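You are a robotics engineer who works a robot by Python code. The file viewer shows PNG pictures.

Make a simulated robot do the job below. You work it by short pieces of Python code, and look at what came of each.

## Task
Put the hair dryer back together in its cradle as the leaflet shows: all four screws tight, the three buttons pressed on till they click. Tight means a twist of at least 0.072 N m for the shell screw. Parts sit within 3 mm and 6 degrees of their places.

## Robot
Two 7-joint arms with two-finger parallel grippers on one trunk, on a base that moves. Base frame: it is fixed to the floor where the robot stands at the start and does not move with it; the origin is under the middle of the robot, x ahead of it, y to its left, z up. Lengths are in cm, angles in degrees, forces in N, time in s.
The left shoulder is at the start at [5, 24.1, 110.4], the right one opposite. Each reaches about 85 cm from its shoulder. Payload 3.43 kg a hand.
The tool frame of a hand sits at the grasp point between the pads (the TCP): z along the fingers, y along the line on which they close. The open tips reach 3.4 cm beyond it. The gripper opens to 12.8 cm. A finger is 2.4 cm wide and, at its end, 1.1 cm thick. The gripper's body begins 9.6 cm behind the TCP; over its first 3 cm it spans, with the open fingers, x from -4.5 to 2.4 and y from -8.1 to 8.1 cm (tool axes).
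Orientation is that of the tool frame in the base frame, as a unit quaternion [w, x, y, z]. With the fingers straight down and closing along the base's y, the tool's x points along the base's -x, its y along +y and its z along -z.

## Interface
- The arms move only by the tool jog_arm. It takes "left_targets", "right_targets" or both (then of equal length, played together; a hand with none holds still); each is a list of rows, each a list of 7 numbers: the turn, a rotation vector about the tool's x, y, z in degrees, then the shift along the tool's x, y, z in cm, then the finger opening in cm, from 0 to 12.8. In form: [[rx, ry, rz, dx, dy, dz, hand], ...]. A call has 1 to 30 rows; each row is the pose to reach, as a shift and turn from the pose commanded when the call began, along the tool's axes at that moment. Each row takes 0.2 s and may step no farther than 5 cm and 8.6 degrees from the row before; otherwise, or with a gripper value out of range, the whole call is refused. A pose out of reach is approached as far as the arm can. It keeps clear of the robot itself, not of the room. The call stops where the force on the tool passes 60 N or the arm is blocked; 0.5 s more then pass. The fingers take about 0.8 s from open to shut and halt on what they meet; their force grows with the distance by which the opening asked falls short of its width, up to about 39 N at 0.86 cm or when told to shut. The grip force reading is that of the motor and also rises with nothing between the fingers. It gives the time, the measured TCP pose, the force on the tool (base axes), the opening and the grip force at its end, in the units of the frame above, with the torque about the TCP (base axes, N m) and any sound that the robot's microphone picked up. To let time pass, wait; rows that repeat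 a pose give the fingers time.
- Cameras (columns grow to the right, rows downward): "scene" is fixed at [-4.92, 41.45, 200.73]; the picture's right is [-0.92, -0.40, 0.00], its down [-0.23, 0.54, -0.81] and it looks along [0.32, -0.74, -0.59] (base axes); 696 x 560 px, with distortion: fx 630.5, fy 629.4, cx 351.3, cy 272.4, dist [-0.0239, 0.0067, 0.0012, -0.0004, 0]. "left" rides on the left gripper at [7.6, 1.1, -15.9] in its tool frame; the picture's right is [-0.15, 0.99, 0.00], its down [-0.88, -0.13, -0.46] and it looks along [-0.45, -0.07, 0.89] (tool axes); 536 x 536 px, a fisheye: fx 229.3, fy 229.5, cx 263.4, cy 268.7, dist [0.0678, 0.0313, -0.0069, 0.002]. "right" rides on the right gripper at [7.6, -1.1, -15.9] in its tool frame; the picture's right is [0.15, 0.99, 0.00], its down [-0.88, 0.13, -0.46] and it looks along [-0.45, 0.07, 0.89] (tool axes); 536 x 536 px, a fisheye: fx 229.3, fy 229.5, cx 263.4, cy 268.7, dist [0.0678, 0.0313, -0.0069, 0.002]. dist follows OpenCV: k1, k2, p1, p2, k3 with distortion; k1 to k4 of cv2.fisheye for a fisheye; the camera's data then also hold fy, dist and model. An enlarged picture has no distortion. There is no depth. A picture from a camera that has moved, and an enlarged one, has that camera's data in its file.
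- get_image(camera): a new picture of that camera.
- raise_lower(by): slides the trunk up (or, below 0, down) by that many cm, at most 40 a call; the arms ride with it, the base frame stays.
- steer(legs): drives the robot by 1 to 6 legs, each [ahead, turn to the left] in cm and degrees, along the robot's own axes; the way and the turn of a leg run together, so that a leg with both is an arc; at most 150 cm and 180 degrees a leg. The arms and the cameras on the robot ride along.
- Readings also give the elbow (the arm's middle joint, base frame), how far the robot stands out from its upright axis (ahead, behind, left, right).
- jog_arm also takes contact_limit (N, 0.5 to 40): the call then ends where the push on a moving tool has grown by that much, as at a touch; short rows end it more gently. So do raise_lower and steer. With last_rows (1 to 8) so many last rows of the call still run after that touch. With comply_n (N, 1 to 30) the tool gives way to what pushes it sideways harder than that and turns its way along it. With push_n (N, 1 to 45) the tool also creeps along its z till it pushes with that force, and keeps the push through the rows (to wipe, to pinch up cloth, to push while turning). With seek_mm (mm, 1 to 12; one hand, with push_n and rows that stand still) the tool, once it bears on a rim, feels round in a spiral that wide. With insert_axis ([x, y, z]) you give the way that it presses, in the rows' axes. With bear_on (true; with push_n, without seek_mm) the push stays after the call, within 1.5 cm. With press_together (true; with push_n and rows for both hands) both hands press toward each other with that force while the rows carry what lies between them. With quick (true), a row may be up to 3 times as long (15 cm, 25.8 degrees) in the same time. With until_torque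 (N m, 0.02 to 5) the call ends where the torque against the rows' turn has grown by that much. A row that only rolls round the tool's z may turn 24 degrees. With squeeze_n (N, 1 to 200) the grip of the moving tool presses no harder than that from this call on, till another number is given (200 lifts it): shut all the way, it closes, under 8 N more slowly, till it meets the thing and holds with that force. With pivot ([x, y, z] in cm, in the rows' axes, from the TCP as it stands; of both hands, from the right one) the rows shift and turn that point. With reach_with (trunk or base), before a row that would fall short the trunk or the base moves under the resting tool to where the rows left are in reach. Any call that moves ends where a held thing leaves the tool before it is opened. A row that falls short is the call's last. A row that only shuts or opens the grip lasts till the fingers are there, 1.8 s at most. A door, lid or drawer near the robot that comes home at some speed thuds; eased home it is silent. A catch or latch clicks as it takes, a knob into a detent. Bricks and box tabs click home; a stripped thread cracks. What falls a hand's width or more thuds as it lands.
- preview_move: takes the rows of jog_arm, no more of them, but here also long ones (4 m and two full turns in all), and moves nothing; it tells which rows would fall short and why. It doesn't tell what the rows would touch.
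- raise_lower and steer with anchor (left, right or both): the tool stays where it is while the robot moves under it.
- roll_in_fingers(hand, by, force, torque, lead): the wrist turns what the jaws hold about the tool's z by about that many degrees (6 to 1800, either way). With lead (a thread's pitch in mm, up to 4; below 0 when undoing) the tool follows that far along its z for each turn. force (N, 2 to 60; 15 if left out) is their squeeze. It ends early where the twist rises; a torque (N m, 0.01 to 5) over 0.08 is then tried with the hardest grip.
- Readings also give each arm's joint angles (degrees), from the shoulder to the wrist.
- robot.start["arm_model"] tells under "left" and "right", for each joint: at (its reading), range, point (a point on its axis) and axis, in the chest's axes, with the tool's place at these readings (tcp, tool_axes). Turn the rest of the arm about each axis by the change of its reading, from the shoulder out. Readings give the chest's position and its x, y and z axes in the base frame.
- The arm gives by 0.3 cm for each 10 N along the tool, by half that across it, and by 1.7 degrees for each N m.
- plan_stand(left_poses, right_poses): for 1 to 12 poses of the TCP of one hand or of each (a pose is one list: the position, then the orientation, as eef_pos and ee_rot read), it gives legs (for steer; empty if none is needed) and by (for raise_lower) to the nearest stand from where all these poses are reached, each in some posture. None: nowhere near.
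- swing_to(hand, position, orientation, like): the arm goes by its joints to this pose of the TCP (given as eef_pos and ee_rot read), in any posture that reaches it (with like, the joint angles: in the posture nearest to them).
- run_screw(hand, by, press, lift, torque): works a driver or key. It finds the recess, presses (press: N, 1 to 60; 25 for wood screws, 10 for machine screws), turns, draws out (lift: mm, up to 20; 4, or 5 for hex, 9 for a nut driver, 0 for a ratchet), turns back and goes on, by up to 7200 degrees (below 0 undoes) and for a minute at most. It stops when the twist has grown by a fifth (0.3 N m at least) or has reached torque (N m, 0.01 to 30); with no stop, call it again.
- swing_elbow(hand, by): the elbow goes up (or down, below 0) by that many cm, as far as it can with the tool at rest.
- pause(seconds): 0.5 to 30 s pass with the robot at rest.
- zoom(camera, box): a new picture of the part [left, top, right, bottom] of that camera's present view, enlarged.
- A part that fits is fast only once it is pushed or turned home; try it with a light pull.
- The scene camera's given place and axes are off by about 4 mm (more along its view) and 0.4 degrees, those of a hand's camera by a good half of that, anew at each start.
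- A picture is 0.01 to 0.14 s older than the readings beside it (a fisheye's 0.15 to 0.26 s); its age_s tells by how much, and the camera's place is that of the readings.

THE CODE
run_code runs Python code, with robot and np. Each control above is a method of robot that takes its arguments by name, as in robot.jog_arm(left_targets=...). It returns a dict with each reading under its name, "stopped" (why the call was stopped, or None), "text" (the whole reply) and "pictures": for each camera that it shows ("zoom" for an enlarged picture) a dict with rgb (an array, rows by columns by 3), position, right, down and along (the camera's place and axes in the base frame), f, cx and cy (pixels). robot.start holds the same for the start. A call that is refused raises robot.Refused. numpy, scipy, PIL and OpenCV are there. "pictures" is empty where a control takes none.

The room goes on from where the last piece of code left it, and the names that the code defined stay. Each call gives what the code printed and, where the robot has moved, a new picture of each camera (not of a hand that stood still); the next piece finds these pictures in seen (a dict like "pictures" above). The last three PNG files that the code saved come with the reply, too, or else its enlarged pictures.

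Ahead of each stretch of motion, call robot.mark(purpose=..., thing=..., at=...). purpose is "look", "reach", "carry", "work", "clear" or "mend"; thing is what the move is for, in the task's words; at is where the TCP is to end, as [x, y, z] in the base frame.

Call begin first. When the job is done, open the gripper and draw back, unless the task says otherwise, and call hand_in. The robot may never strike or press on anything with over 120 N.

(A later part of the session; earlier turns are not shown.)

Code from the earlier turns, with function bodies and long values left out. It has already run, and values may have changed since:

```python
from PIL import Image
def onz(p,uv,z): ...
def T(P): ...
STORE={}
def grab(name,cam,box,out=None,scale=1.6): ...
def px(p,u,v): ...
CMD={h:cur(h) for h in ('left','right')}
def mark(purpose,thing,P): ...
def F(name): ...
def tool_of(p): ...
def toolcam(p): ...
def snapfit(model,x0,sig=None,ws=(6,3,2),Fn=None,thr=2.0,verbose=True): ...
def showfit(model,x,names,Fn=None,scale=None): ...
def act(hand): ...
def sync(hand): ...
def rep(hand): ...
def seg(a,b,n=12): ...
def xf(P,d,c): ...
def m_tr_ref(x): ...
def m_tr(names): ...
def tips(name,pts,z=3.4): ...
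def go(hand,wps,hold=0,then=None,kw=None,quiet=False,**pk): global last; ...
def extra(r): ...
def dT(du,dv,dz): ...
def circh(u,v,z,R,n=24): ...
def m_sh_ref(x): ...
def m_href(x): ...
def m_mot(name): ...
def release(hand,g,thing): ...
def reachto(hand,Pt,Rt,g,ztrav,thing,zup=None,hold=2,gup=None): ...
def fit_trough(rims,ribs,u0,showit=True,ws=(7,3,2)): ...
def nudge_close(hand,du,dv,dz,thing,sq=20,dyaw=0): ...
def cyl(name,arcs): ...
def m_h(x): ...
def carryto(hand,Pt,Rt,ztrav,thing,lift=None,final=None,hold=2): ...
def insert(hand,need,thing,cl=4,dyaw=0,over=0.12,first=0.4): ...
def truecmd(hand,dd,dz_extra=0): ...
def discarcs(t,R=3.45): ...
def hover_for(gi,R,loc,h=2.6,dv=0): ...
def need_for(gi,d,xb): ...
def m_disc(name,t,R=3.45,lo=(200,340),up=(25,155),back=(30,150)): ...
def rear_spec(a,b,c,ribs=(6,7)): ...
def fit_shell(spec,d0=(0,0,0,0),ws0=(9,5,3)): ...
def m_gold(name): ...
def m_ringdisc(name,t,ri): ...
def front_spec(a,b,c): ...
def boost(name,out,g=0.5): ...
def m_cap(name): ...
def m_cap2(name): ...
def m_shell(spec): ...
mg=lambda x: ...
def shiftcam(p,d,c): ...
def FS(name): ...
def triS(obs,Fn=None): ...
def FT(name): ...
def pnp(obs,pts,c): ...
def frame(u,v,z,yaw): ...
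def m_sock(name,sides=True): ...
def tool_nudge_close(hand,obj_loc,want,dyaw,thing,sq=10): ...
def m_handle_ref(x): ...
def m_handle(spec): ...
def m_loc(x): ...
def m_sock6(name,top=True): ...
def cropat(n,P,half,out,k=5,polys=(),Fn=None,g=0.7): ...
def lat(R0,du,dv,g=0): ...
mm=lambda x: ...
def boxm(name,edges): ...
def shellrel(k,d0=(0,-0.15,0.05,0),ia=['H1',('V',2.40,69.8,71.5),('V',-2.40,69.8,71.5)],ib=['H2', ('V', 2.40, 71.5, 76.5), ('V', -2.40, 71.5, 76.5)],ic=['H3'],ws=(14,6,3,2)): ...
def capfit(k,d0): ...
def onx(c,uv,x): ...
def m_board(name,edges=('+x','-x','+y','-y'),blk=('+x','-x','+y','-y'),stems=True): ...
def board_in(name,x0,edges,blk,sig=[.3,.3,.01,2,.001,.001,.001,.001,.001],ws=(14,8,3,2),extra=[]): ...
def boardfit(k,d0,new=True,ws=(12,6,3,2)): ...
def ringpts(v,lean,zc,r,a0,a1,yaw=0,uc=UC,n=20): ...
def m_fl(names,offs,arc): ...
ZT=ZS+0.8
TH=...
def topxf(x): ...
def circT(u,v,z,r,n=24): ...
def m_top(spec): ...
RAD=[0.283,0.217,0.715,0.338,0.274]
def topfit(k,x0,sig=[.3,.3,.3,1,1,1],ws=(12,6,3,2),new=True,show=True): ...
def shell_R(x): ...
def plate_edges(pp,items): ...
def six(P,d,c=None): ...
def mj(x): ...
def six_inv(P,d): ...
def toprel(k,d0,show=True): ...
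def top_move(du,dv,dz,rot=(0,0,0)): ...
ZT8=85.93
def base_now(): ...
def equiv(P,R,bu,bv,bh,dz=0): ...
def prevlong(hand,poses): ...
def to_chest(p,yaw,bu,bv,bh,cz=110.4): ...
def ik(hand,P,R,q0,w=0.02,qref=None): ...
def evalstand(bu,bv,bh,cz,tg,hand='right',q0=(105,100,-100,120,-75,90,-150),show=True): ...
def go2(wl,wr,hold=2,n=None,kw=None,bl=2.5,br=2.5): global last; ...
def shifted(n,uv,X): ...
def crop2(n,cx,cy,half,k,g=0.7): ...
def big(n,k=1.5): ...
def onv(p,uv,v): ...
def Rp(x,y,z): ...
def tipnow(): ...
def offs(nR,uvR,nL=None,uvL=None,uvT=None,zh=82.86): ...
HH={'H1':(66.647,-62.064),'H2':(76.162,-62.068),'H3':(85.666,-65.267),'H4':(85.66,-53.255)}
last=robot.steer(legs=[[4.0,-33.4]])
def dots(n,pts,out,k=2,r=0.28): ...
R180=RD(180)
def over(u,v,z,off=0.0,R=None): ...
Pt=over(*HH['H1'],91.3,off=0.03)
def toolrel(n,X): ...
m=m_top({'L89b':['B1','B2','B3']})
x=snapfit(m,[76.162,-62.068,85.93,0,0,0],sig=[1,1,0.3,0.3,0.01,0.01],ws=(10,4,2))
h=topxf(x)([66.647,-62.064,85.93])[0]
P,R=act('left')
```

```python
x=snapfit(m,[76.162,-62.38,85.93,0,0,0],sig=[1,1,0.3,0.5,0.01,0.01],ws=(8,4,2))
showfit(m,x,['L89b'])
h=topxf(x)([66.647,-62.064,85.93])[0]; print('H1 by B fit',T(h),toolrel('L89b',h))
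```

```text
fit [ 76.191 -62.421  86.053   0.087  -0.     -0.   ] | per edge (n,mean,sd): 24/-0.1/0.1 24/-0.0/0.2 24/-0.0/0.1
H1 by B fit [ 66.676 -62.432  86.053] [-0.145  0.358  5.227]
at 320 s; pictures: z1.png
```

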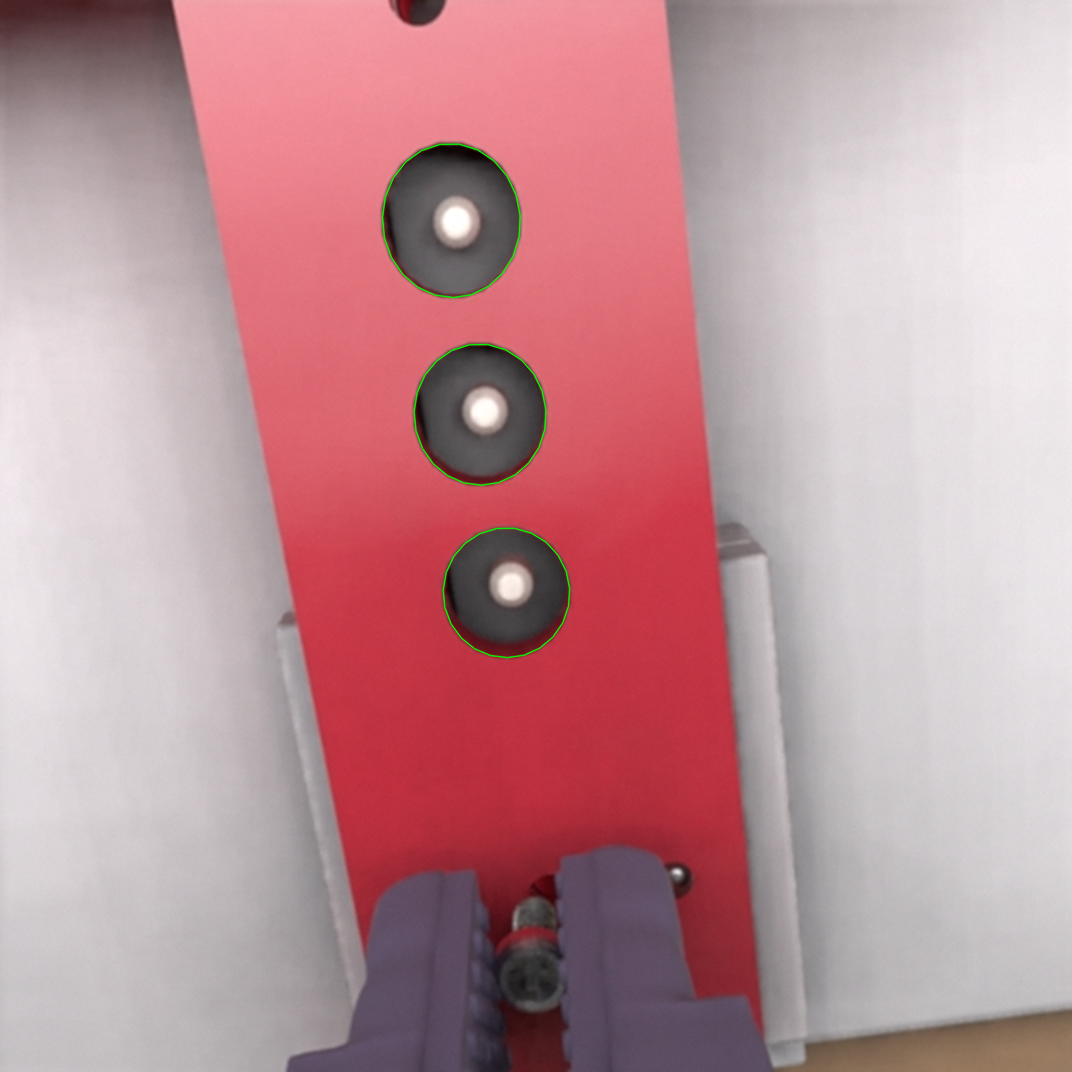

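```python
def lower_in(hand,dxy,z1,ztot,thing,cl=2.5,step=0.25):
    """dxy in tool axes; first z1 down while shifting, then straight down to ztot"""
    global last
    Pa,Ra=act(hand); P0,R0=CMD[hand]
    mark('carry',thing,Pa+Ra@np.array([dxy[0],dxy[1],ztot]))
    rows=[[0,0,0,dxy[0]*0.7,dxy[1]*0.7,z1*0.5,0],[0,0,0,dxy[0],dxy[1],z1,0]]
    z=z1
    while z<ztot-1e-6:
        z=min(z+step,ztot); rows.append([0,0,0,dxy[0],dxy[1],z,0])
    rows=[[float(a) for a in r] for r in rows]
    last=robot.jog_arm(**{hand+'_targets':rows+[rows[-1]]},contact_limit=cl)
    sync(hand); rep(hand); extra(last)
    print('went (tool)',(Ra.T@(CMD[hand][0]-Pa)).round(2))
lower_in('left',(0.0,0.18),0.2,1.7,'shell screw')
grab('L90a','left',[235,210,295,270],'a.png',2)
grab('L90b','left',[225,140,305,260],None,2)
grab('R90a','right',[345,205,405,265],'b.png',2)
x=snapfit(m_top({'L90b':['B1','B2','B3']}),x,sig=[1,1,0.3,0.5,0.01,0.01],ws=(10,6,4,2))
h=topxf(x)([66.647,-62.064,85.93])[0]; print('H1 by B fit',T(h),toolrel('L90b',h))
```

```text
left t 322.3 stop: stopped in row 8 (left hand): the force on the tool changed by as much as was asked; the commanded pose now lies on the row's line, as far along as the tool got | T [ 66.803 -62.095  89.901] yaw 180.03 tilt [0.09 0.16] | F [-1.3  0.2  0.4] M [ 0.02 -0.01  0.02] gap 0.79 gf 28.9 | q [93.6, 4.7, -108.7, 101.7, -90.2, 71.3, 102.7] | err [0. 0. 0.] read [-0.03 -0.05  0.01] chest z 121.67
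   > stopped in row 8 (left hand): the force on the tool changed by as much as was asked; the commanded pose now lies on the row's line, as far along as the tool got
went (tool) [-0.01  0.02  1.38]
fit [ 76.204 -62.344  86.042  -0.019   0.     -0.   ] | per edge (n,mean,sd): 24/-0.1/0.1 24/-0.0/0.1 24/0.0/0.2
H1 by B fit [ 66.689 -62.337  86.042] [-0.121  0.253  3.858]
at 322 s; pictures: scene, left, a.png, b.png
```

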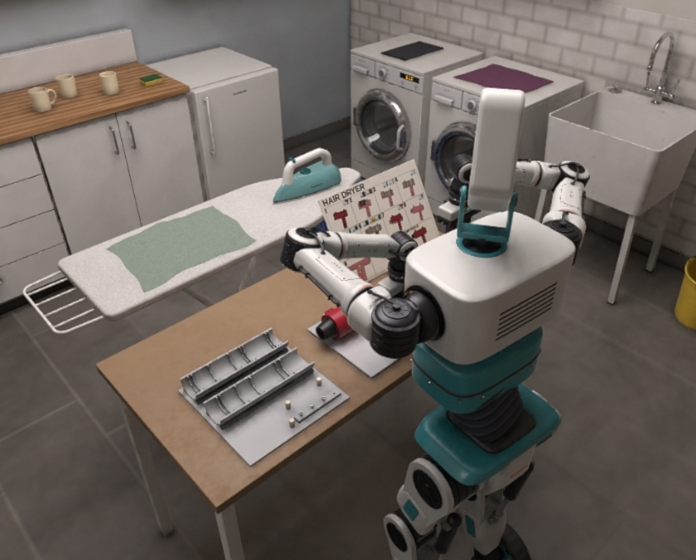

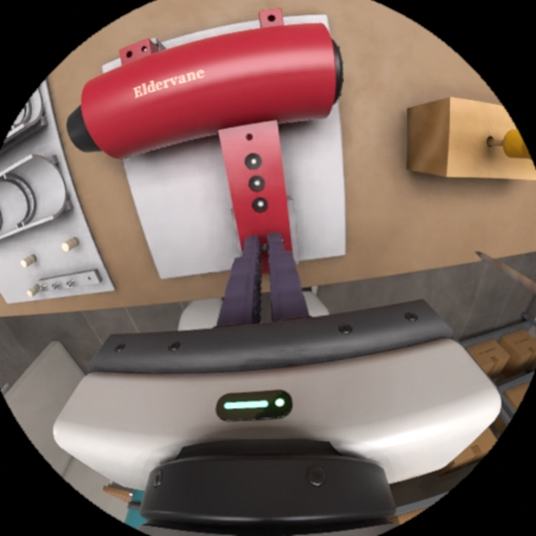

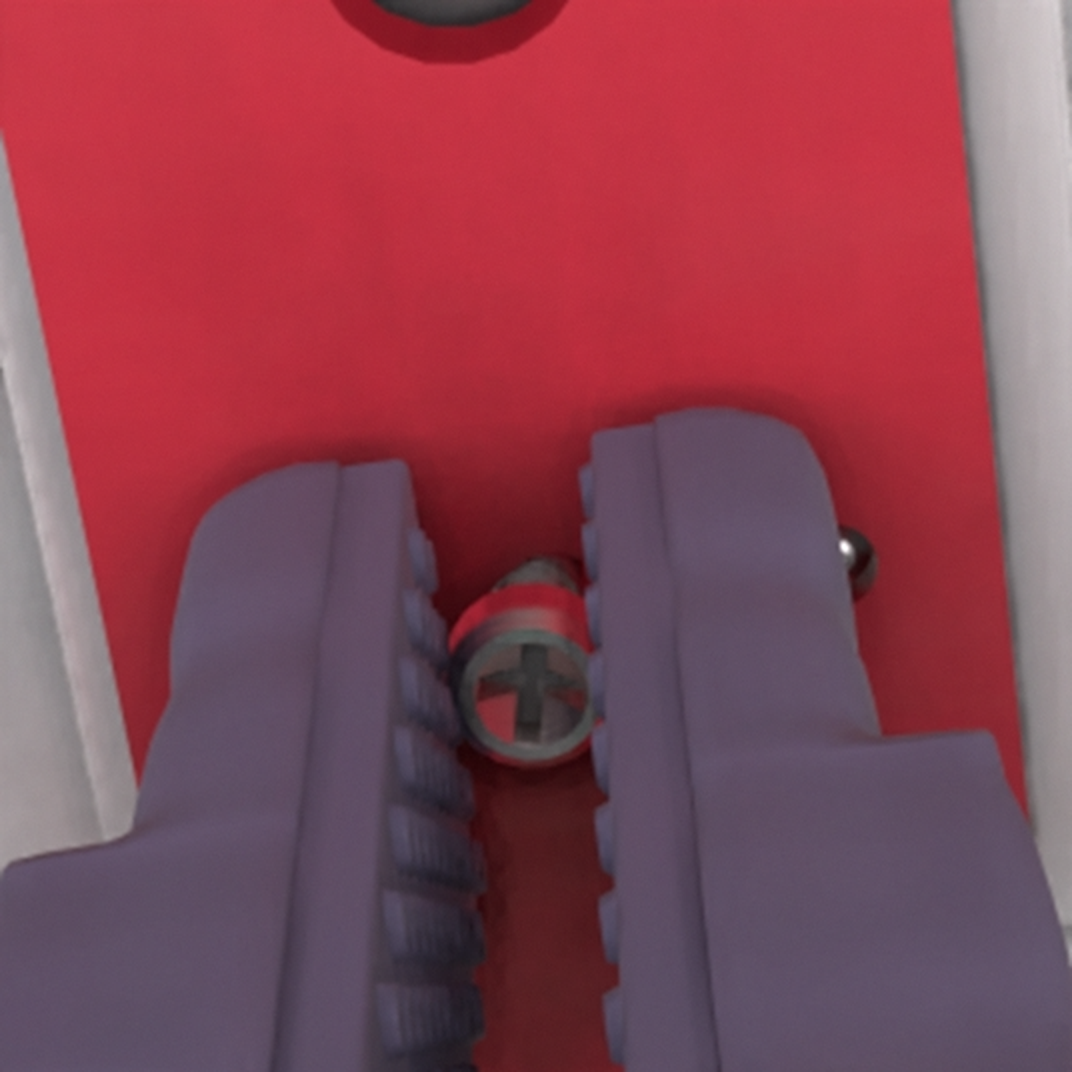

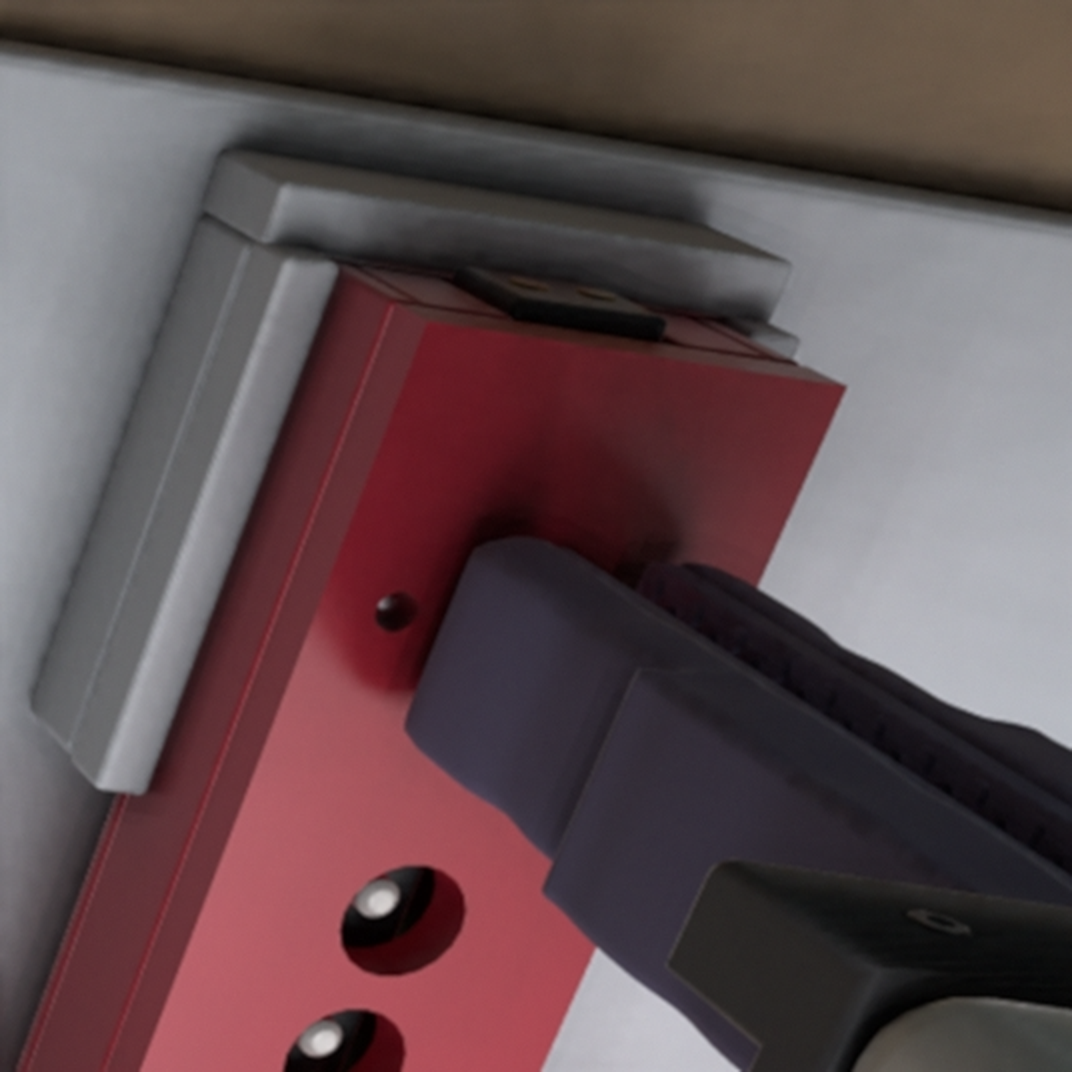

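```python
release('left',2.2,'shell screw')
Pt=over(63.9,-32.68,87.2,off=0.45)
reachto('left',Pt,R180,2.2,92.0,'shell screw')
grab('L91a','left',[235,210,295,270],'a.png',2)
grab('R91a','right',[355,220,395,260],'b.png',2)
```

```text
left t 325.7 stop: None | T [ 63.509 -32.35   87.092] yaw 180.12 tilt [0.15 0.09] | F [-0.1 -0.7  0.4] M [0.03 0.01 0.  ] gap 2.2 gf 0.0 | q [96.2, 65.6, -124.4, 137.4, -110.4, 69.1, 81.1] | err [-0.12  0.21 -0.11] read [-0.06 -0.22 -0.03] chest z 121.66
   > left_mean force: [0.33, -0.21, 0.27]
   > right_mean force: [0.24, 0.22, -3.17]
at 326 s; pictures: scene, left, a.png, b.png
```

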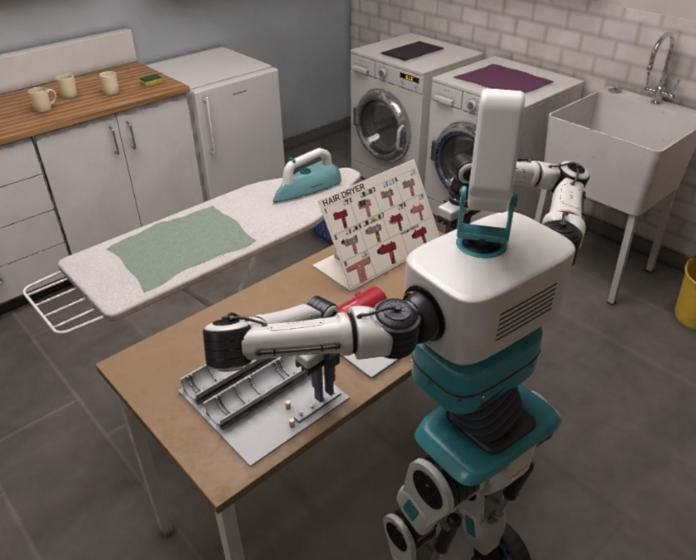

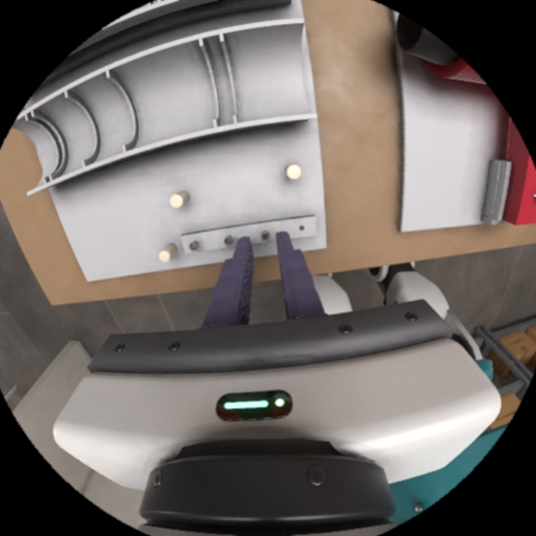

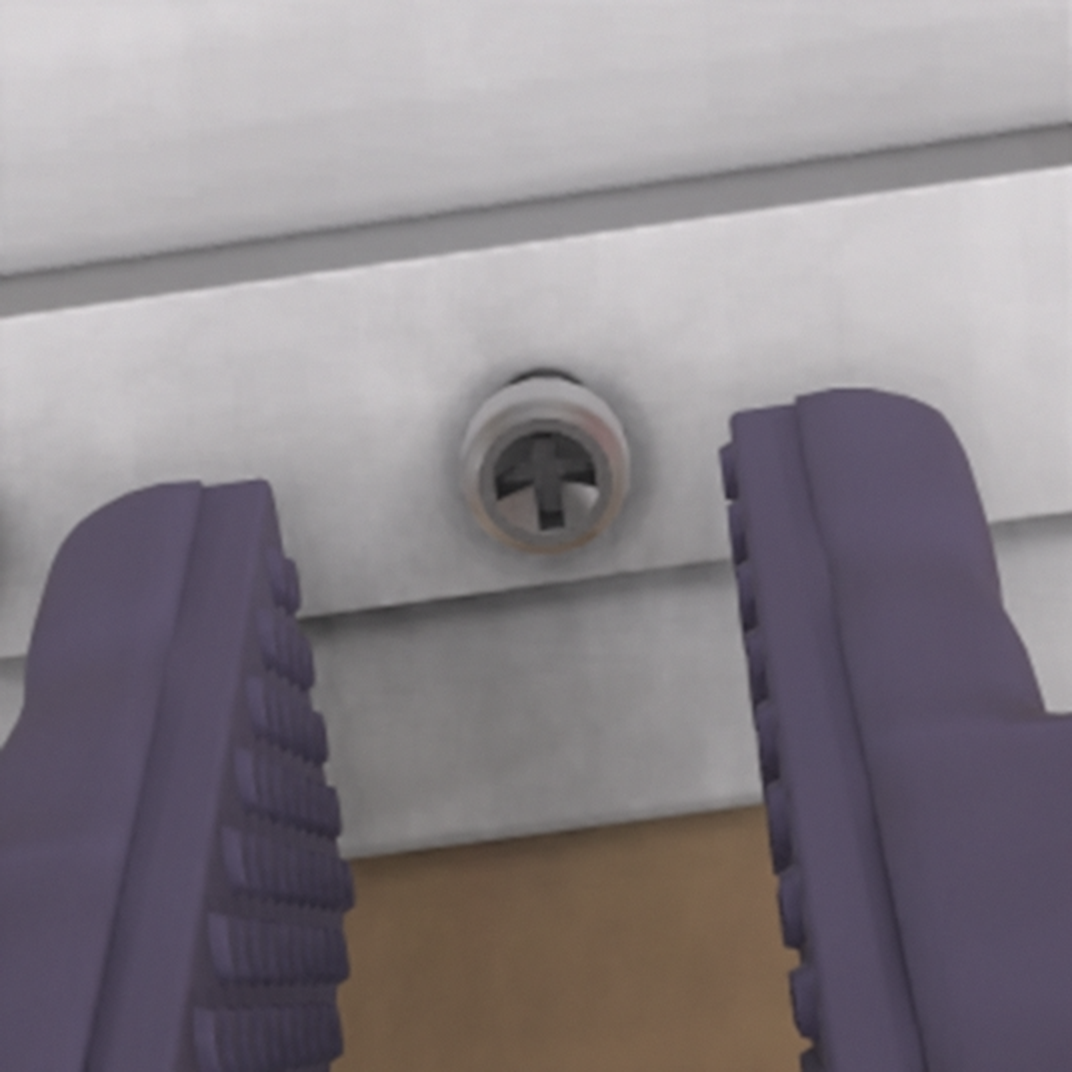

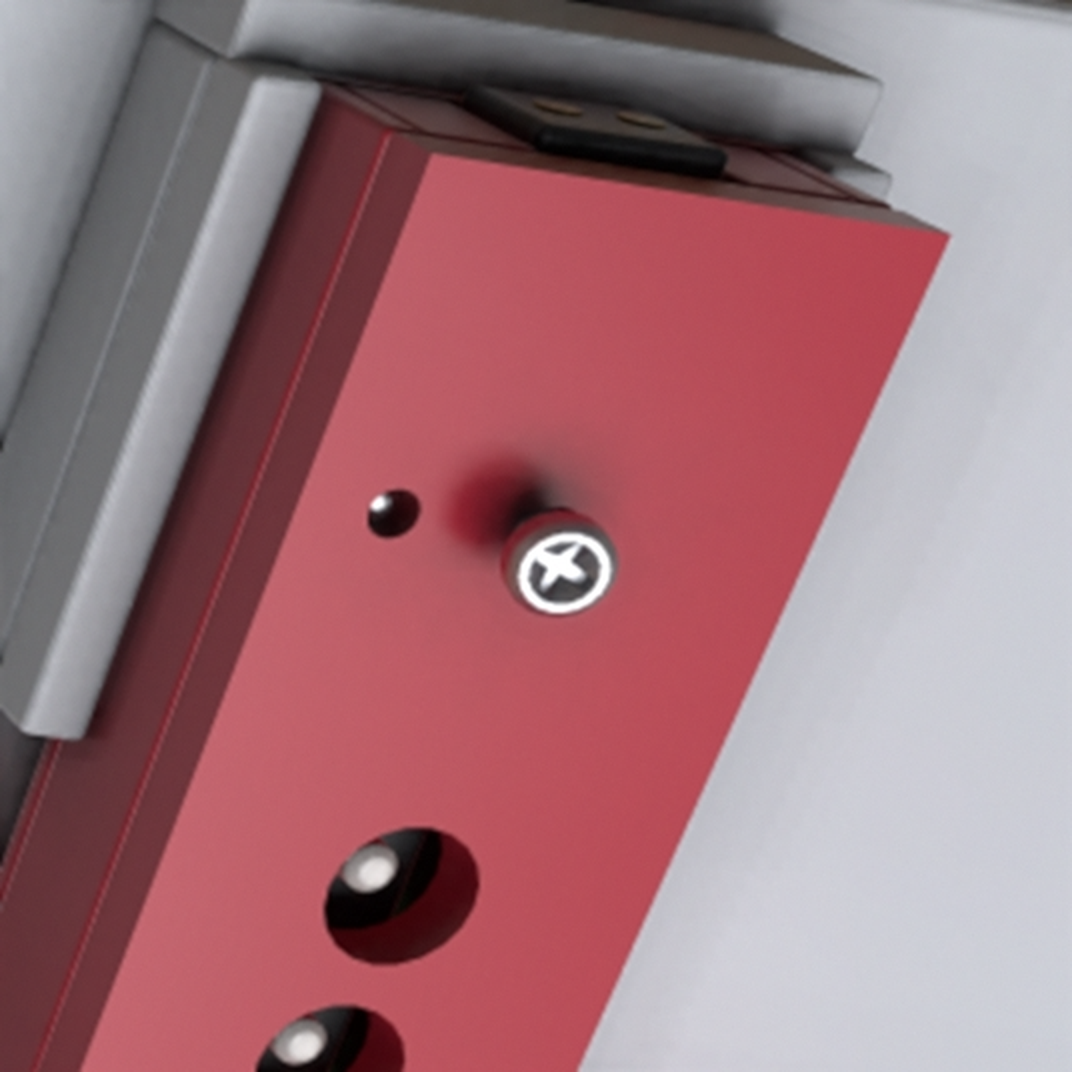

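```python
pR=F('R91a'); p1=T(onz(pR,px(STORE['R91a'],394,513),85.93)); print('P1',p1)
d=p1-np.array([66.64,-63.585,85.93])
for z in (86.4,86.6,86.8,87.0,87.2): print(z,T(onz(pR,px(STORE['R91a'],564,573),z))-d)
P,R=act('left'); zt=P[2]-82.86; hd=tips('L91a',[(546,482)],zt)[0]; print(hd)
tool_nudge_close('left',hd,(0.27,0.14,2.68),0.0,'shell screw',sq=18)
sync('left')
Pt=over(HH['H2'][0],HH['H2'][1]-0.15,91.3,off=0.45)
P0,R0=CMD['left']; mark('carry','shell screw',Pt)
go('left',[(P0+dT(0,0,1.6),R0,0,1.8),(P0+dT(0.5,-1,7.5),R0,0),(Pt+dT(-1,0,3.0),R180,0),(Pt+dT(0,0,1.5),R180,0,3.0),(Pt,R180,0,1.5)],hold=2,blend=2.5)
grab('L92a','left',[235,210,295,270],'a.png',2)
grab('L92b','left',[215,190,335,310],'b.png',2)
grab('R92a','right',[340,245,400,305],'c.png',2)
```

```text
P1 [ 66.678 -63.726  85.93 ]
86.4 [ 66.823 -62.115  86.4  ]
86.6 [ 66.768 -62.238  86.6  ]
86.8 [ 66.713 -62.361  86.8  ]
87.0 [ 66.657 -62.484  87.   ]
87.2 [ 66.602 -62.607  87.2  ]
[0.44  0.3   4.232]
left t 328.0 stop: None | T [ 63.739 -32.662  85.443] yaw 180.06 tilt [0.   0.16] | F [-0.3  1.2  0.2] M [0.01 0.01 0.02] gap 0.8 gf 19.5 | q [93.5, 63.8, -124.9, 135.4, -112.7, 67.3, 82.0] | err [ 0.06 -0.16 -0.1 ] read [-0.06  0.01  0.08] chest z 121.66
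   > left_mean force: [-0.26, -0.34, 0.1]
   > right_mean force: [-0.05, 0.22, -3.48]
left t 331.3 stop: None | T [ 75.986 -61.917  91.562] yaw 180.06 tilt [-0.19 -0.13] | F [ 0.4 -0.  -0.2] M [ 0.   -0.01 -0.01] gap 0.8 gf 19.6 | q [92.6, 6.0, -105.4, 84.9, -85.7, 75.0, 84.2] | err [0.09 0.18 0.26] read [-0.23 -0.03 -0.22] chest z 121.69
   > left_mean force: [-0.39, -0.44, 0.13]
   > right_mean force: [-0.05, 0.02, -2.95]
at 331 s; pictures: scene, left, a.png, b.png, c.png
```

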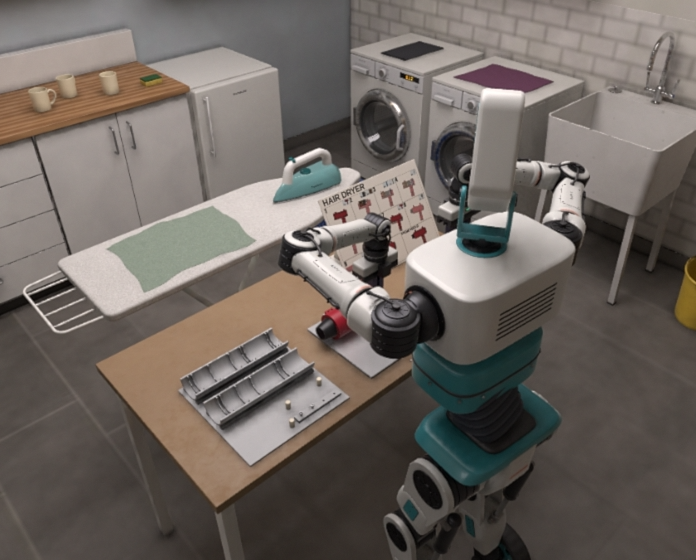

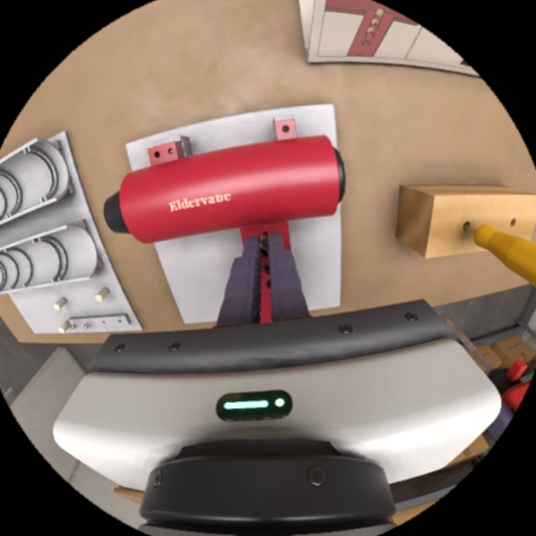

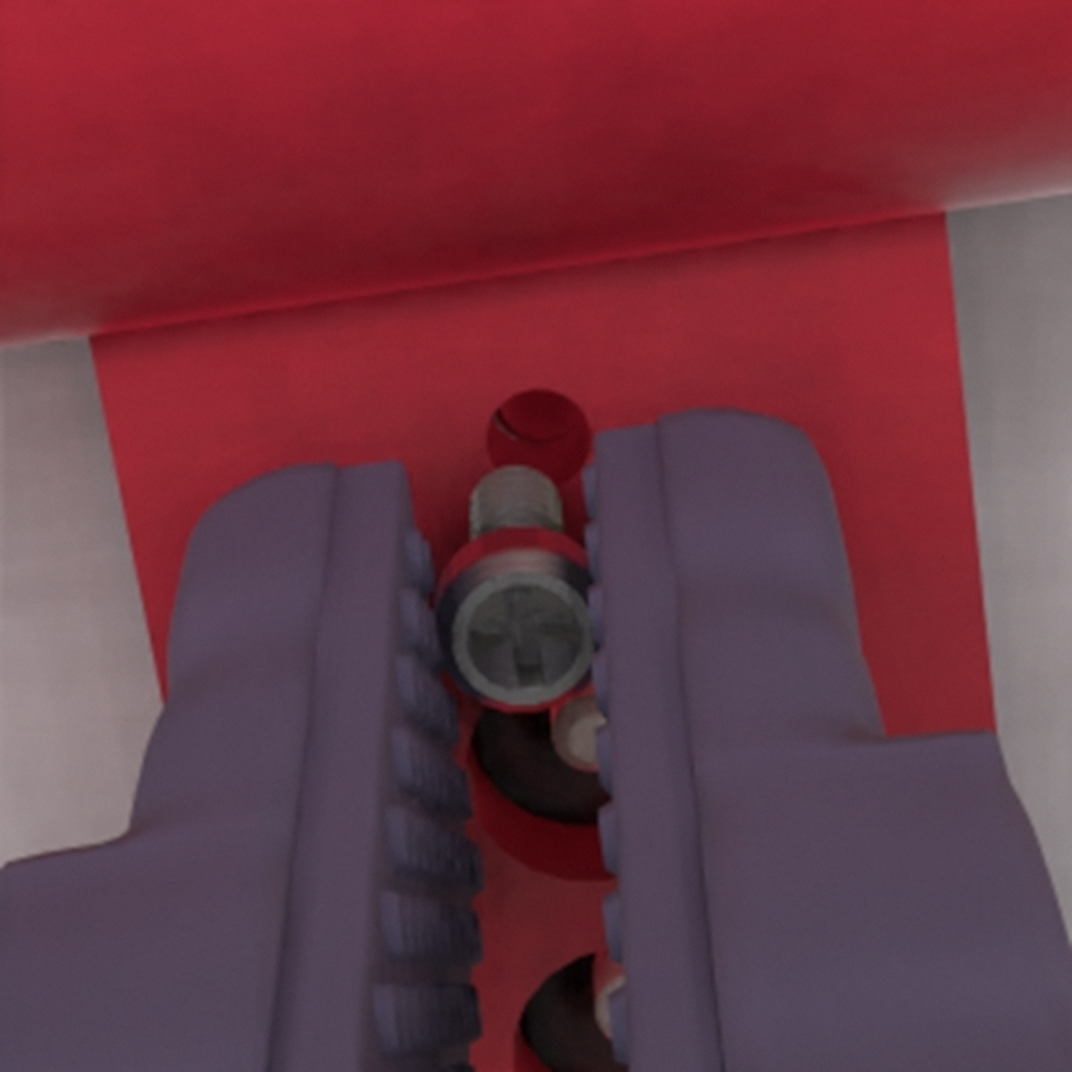

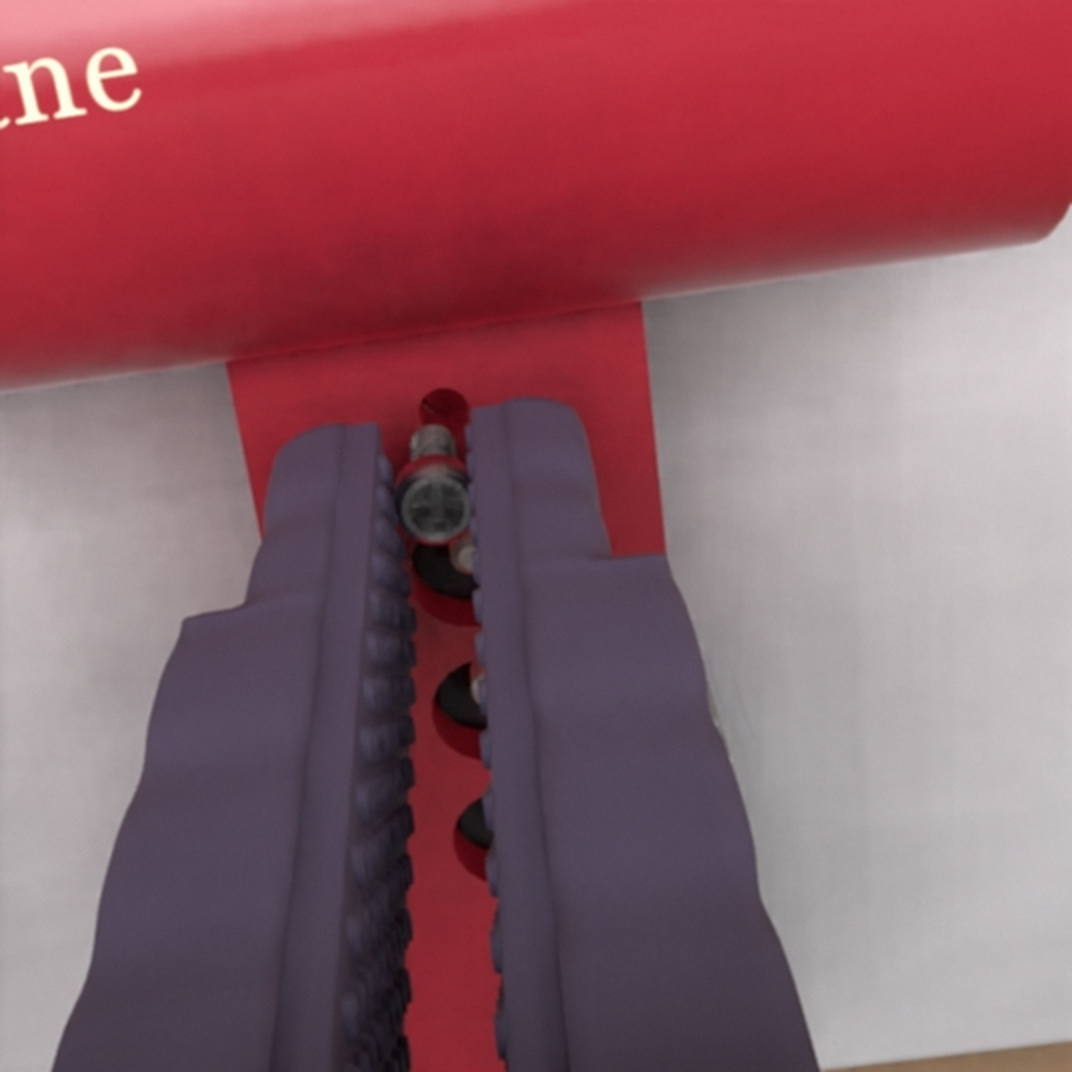

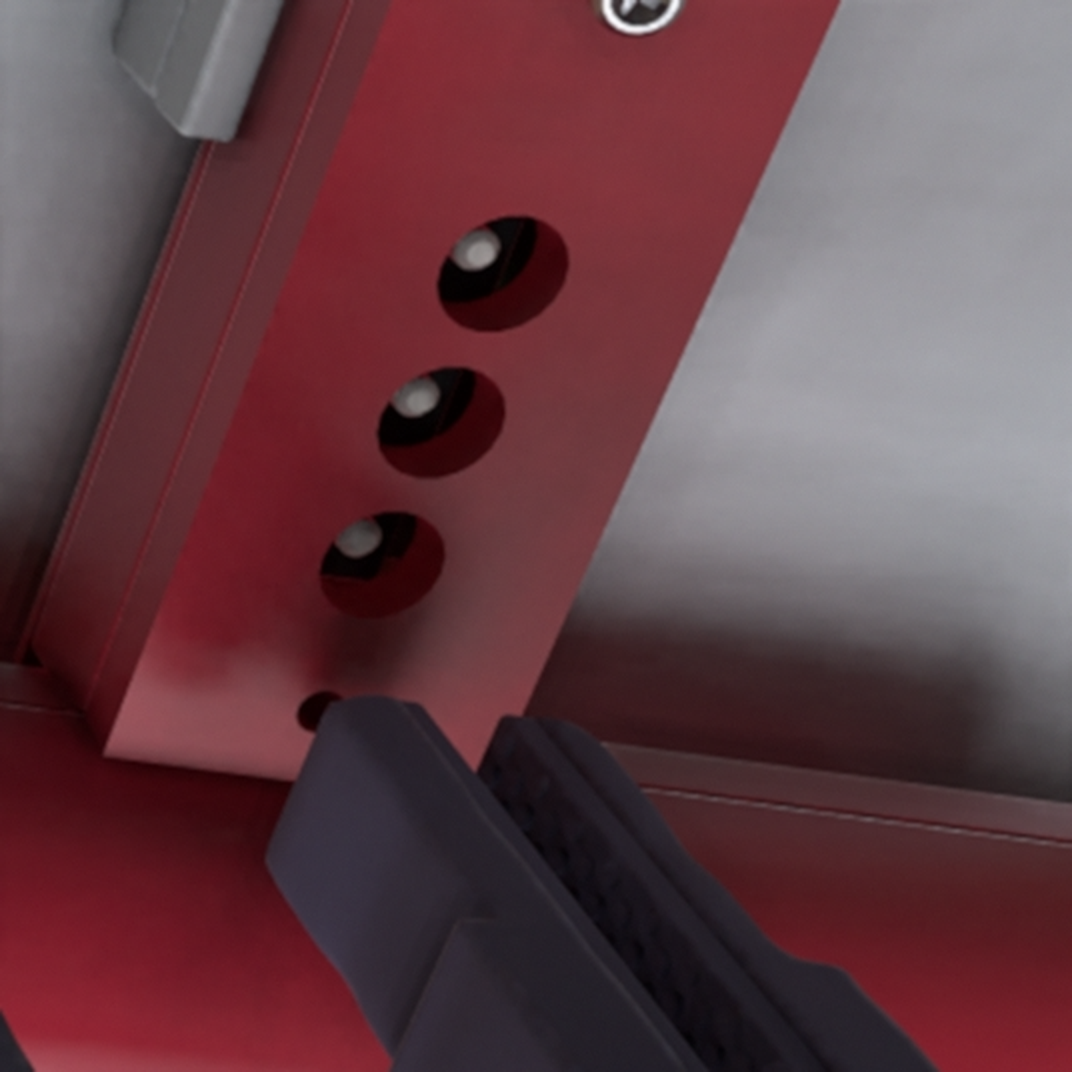

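```python
def screw_meas(n,head,sl,sr,stop,hole,zshell=86.03):
    P,R=act('left'); zs=P[2]-zshell
    h=tips(n,[head],2.68)[0]; s=tips(n,[sl,sr,stop],4.58)
    ax=np.array([s[2,0]-0.255,(s[0,1]+s[1,1])/2]); H=tips(n,[hole],zs)[0]
    print('head',h.round(3),'shank',ax.round(3),'hole',H.round(3),'need',(H[:2]-ax).round(3),'gap',round(zs-4.75,2))
    return H[:2]-ax,zs-4.75
screw_meas('L89a',(531,697),(490,570),(583,570),(537,520),(570,519))
need,gap=screw_meas('L92a',(523,637),(470,512),(563,512),(516,466),(538,439))
```

```text
head [-0.146  0.13   2.68 ] shank [-0.144  0.16 ] hole [-0.249  0.346  5.532] need [-0.105  0.186] gap 0.78
head [0.182 0.137 2.68 ] shank [0.179 0.1  ] hole [0.251 0.234 5.532] need [0.071 0.134] gap 0.78
at 331 s; pictures: none, as the robot has not moved
```

```python
lower_in('left',(0.06,0.15),0.35,2.0,'shell screw')
grab('L93a','left',[235,210,295,270],'a.png',2)
```

```text
left t 333.7 stop: stopped in row 9 (left hand): the force on the tool changed by as much as was asked; the commanded pose now lies on the row's line, as far along as the tool got | T [ 75.972 -62.19   89.8  ] yaw 180.11 tilt [-0.17 -0.15] | F [-0.3 -0.3 -0.3] M [ 0.    0.02 -0.01] gap 0.8 gf 19.7 | q [90.9, 5.1, -106.4, 83.2, -86.9, 73.7, 83.8] | err [0. 0. 0.] read [ 0.04 -0.02 -0.06] chest z 121.69
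   > stopped in row 9 (left hand): the force on the tool changed by as much as was asked; the commanded pose now lies on the row's line, as far along as the tool got
went (tool) [-0.01  0.27  1.76]
at 334 s; pictures: scene, left, a.png
```

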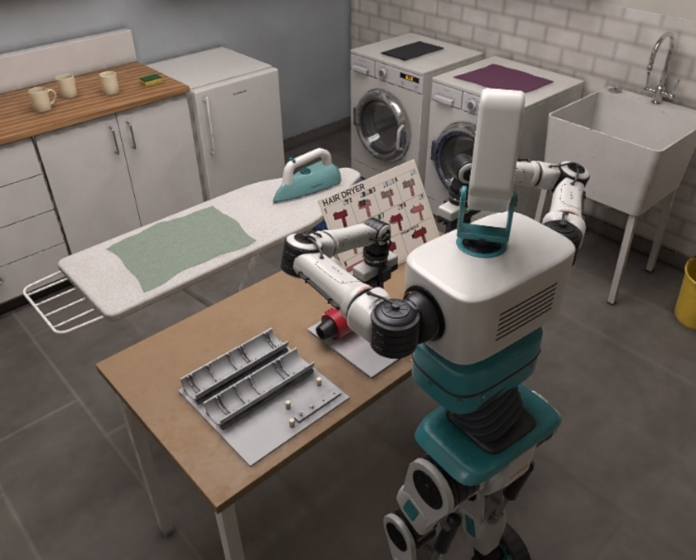

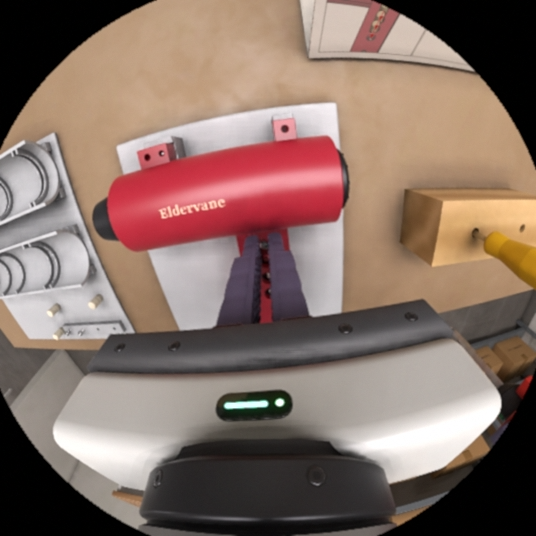

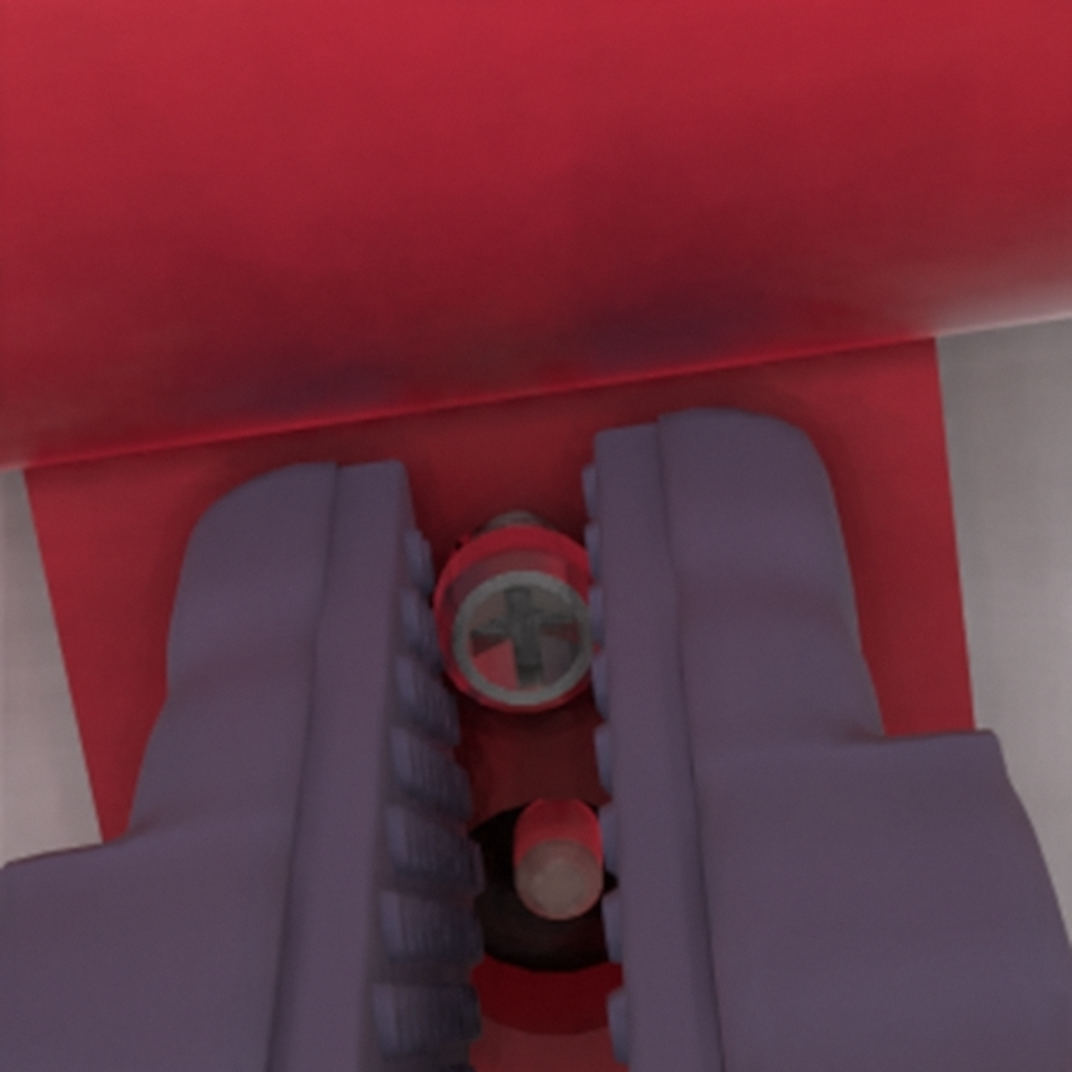

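```python
release('left',2.0,'shell screw')
Pt=over(63.92,-29.15,87.2,off=-0.45)
reachto('left',Pt,R180,2.2,92.5,'shell screw')
grab('L94a','left',[235,210,295,270],'a.png',2)
grab('R94a','right',[340,220,410,300],'b.png',2)
```

```text
left t 337.7 stop: None | T [ 64.711 -28.964  86.949] yaw 180.08 tilt [ 0.36 -0.19] | F [ 0.2 -1.1 -0.1] M [ 0.01 -0.02 -0.01] gap 2.2 gf 0.1 | q [94.8, 73.7, -122.6, 135.2, -109.9, 69.5, 71.0] | err [ 0.16  0.07 -0.25] read [-0.23 -0.09  0.13] chest z 121.85
   > left_mean force: [-0.04, 0.09, 0.01]
   > right_mean force: [-0.19, 0.2, -3.13]
at 338 s; pictures: scene, left, a.png, b.png
```

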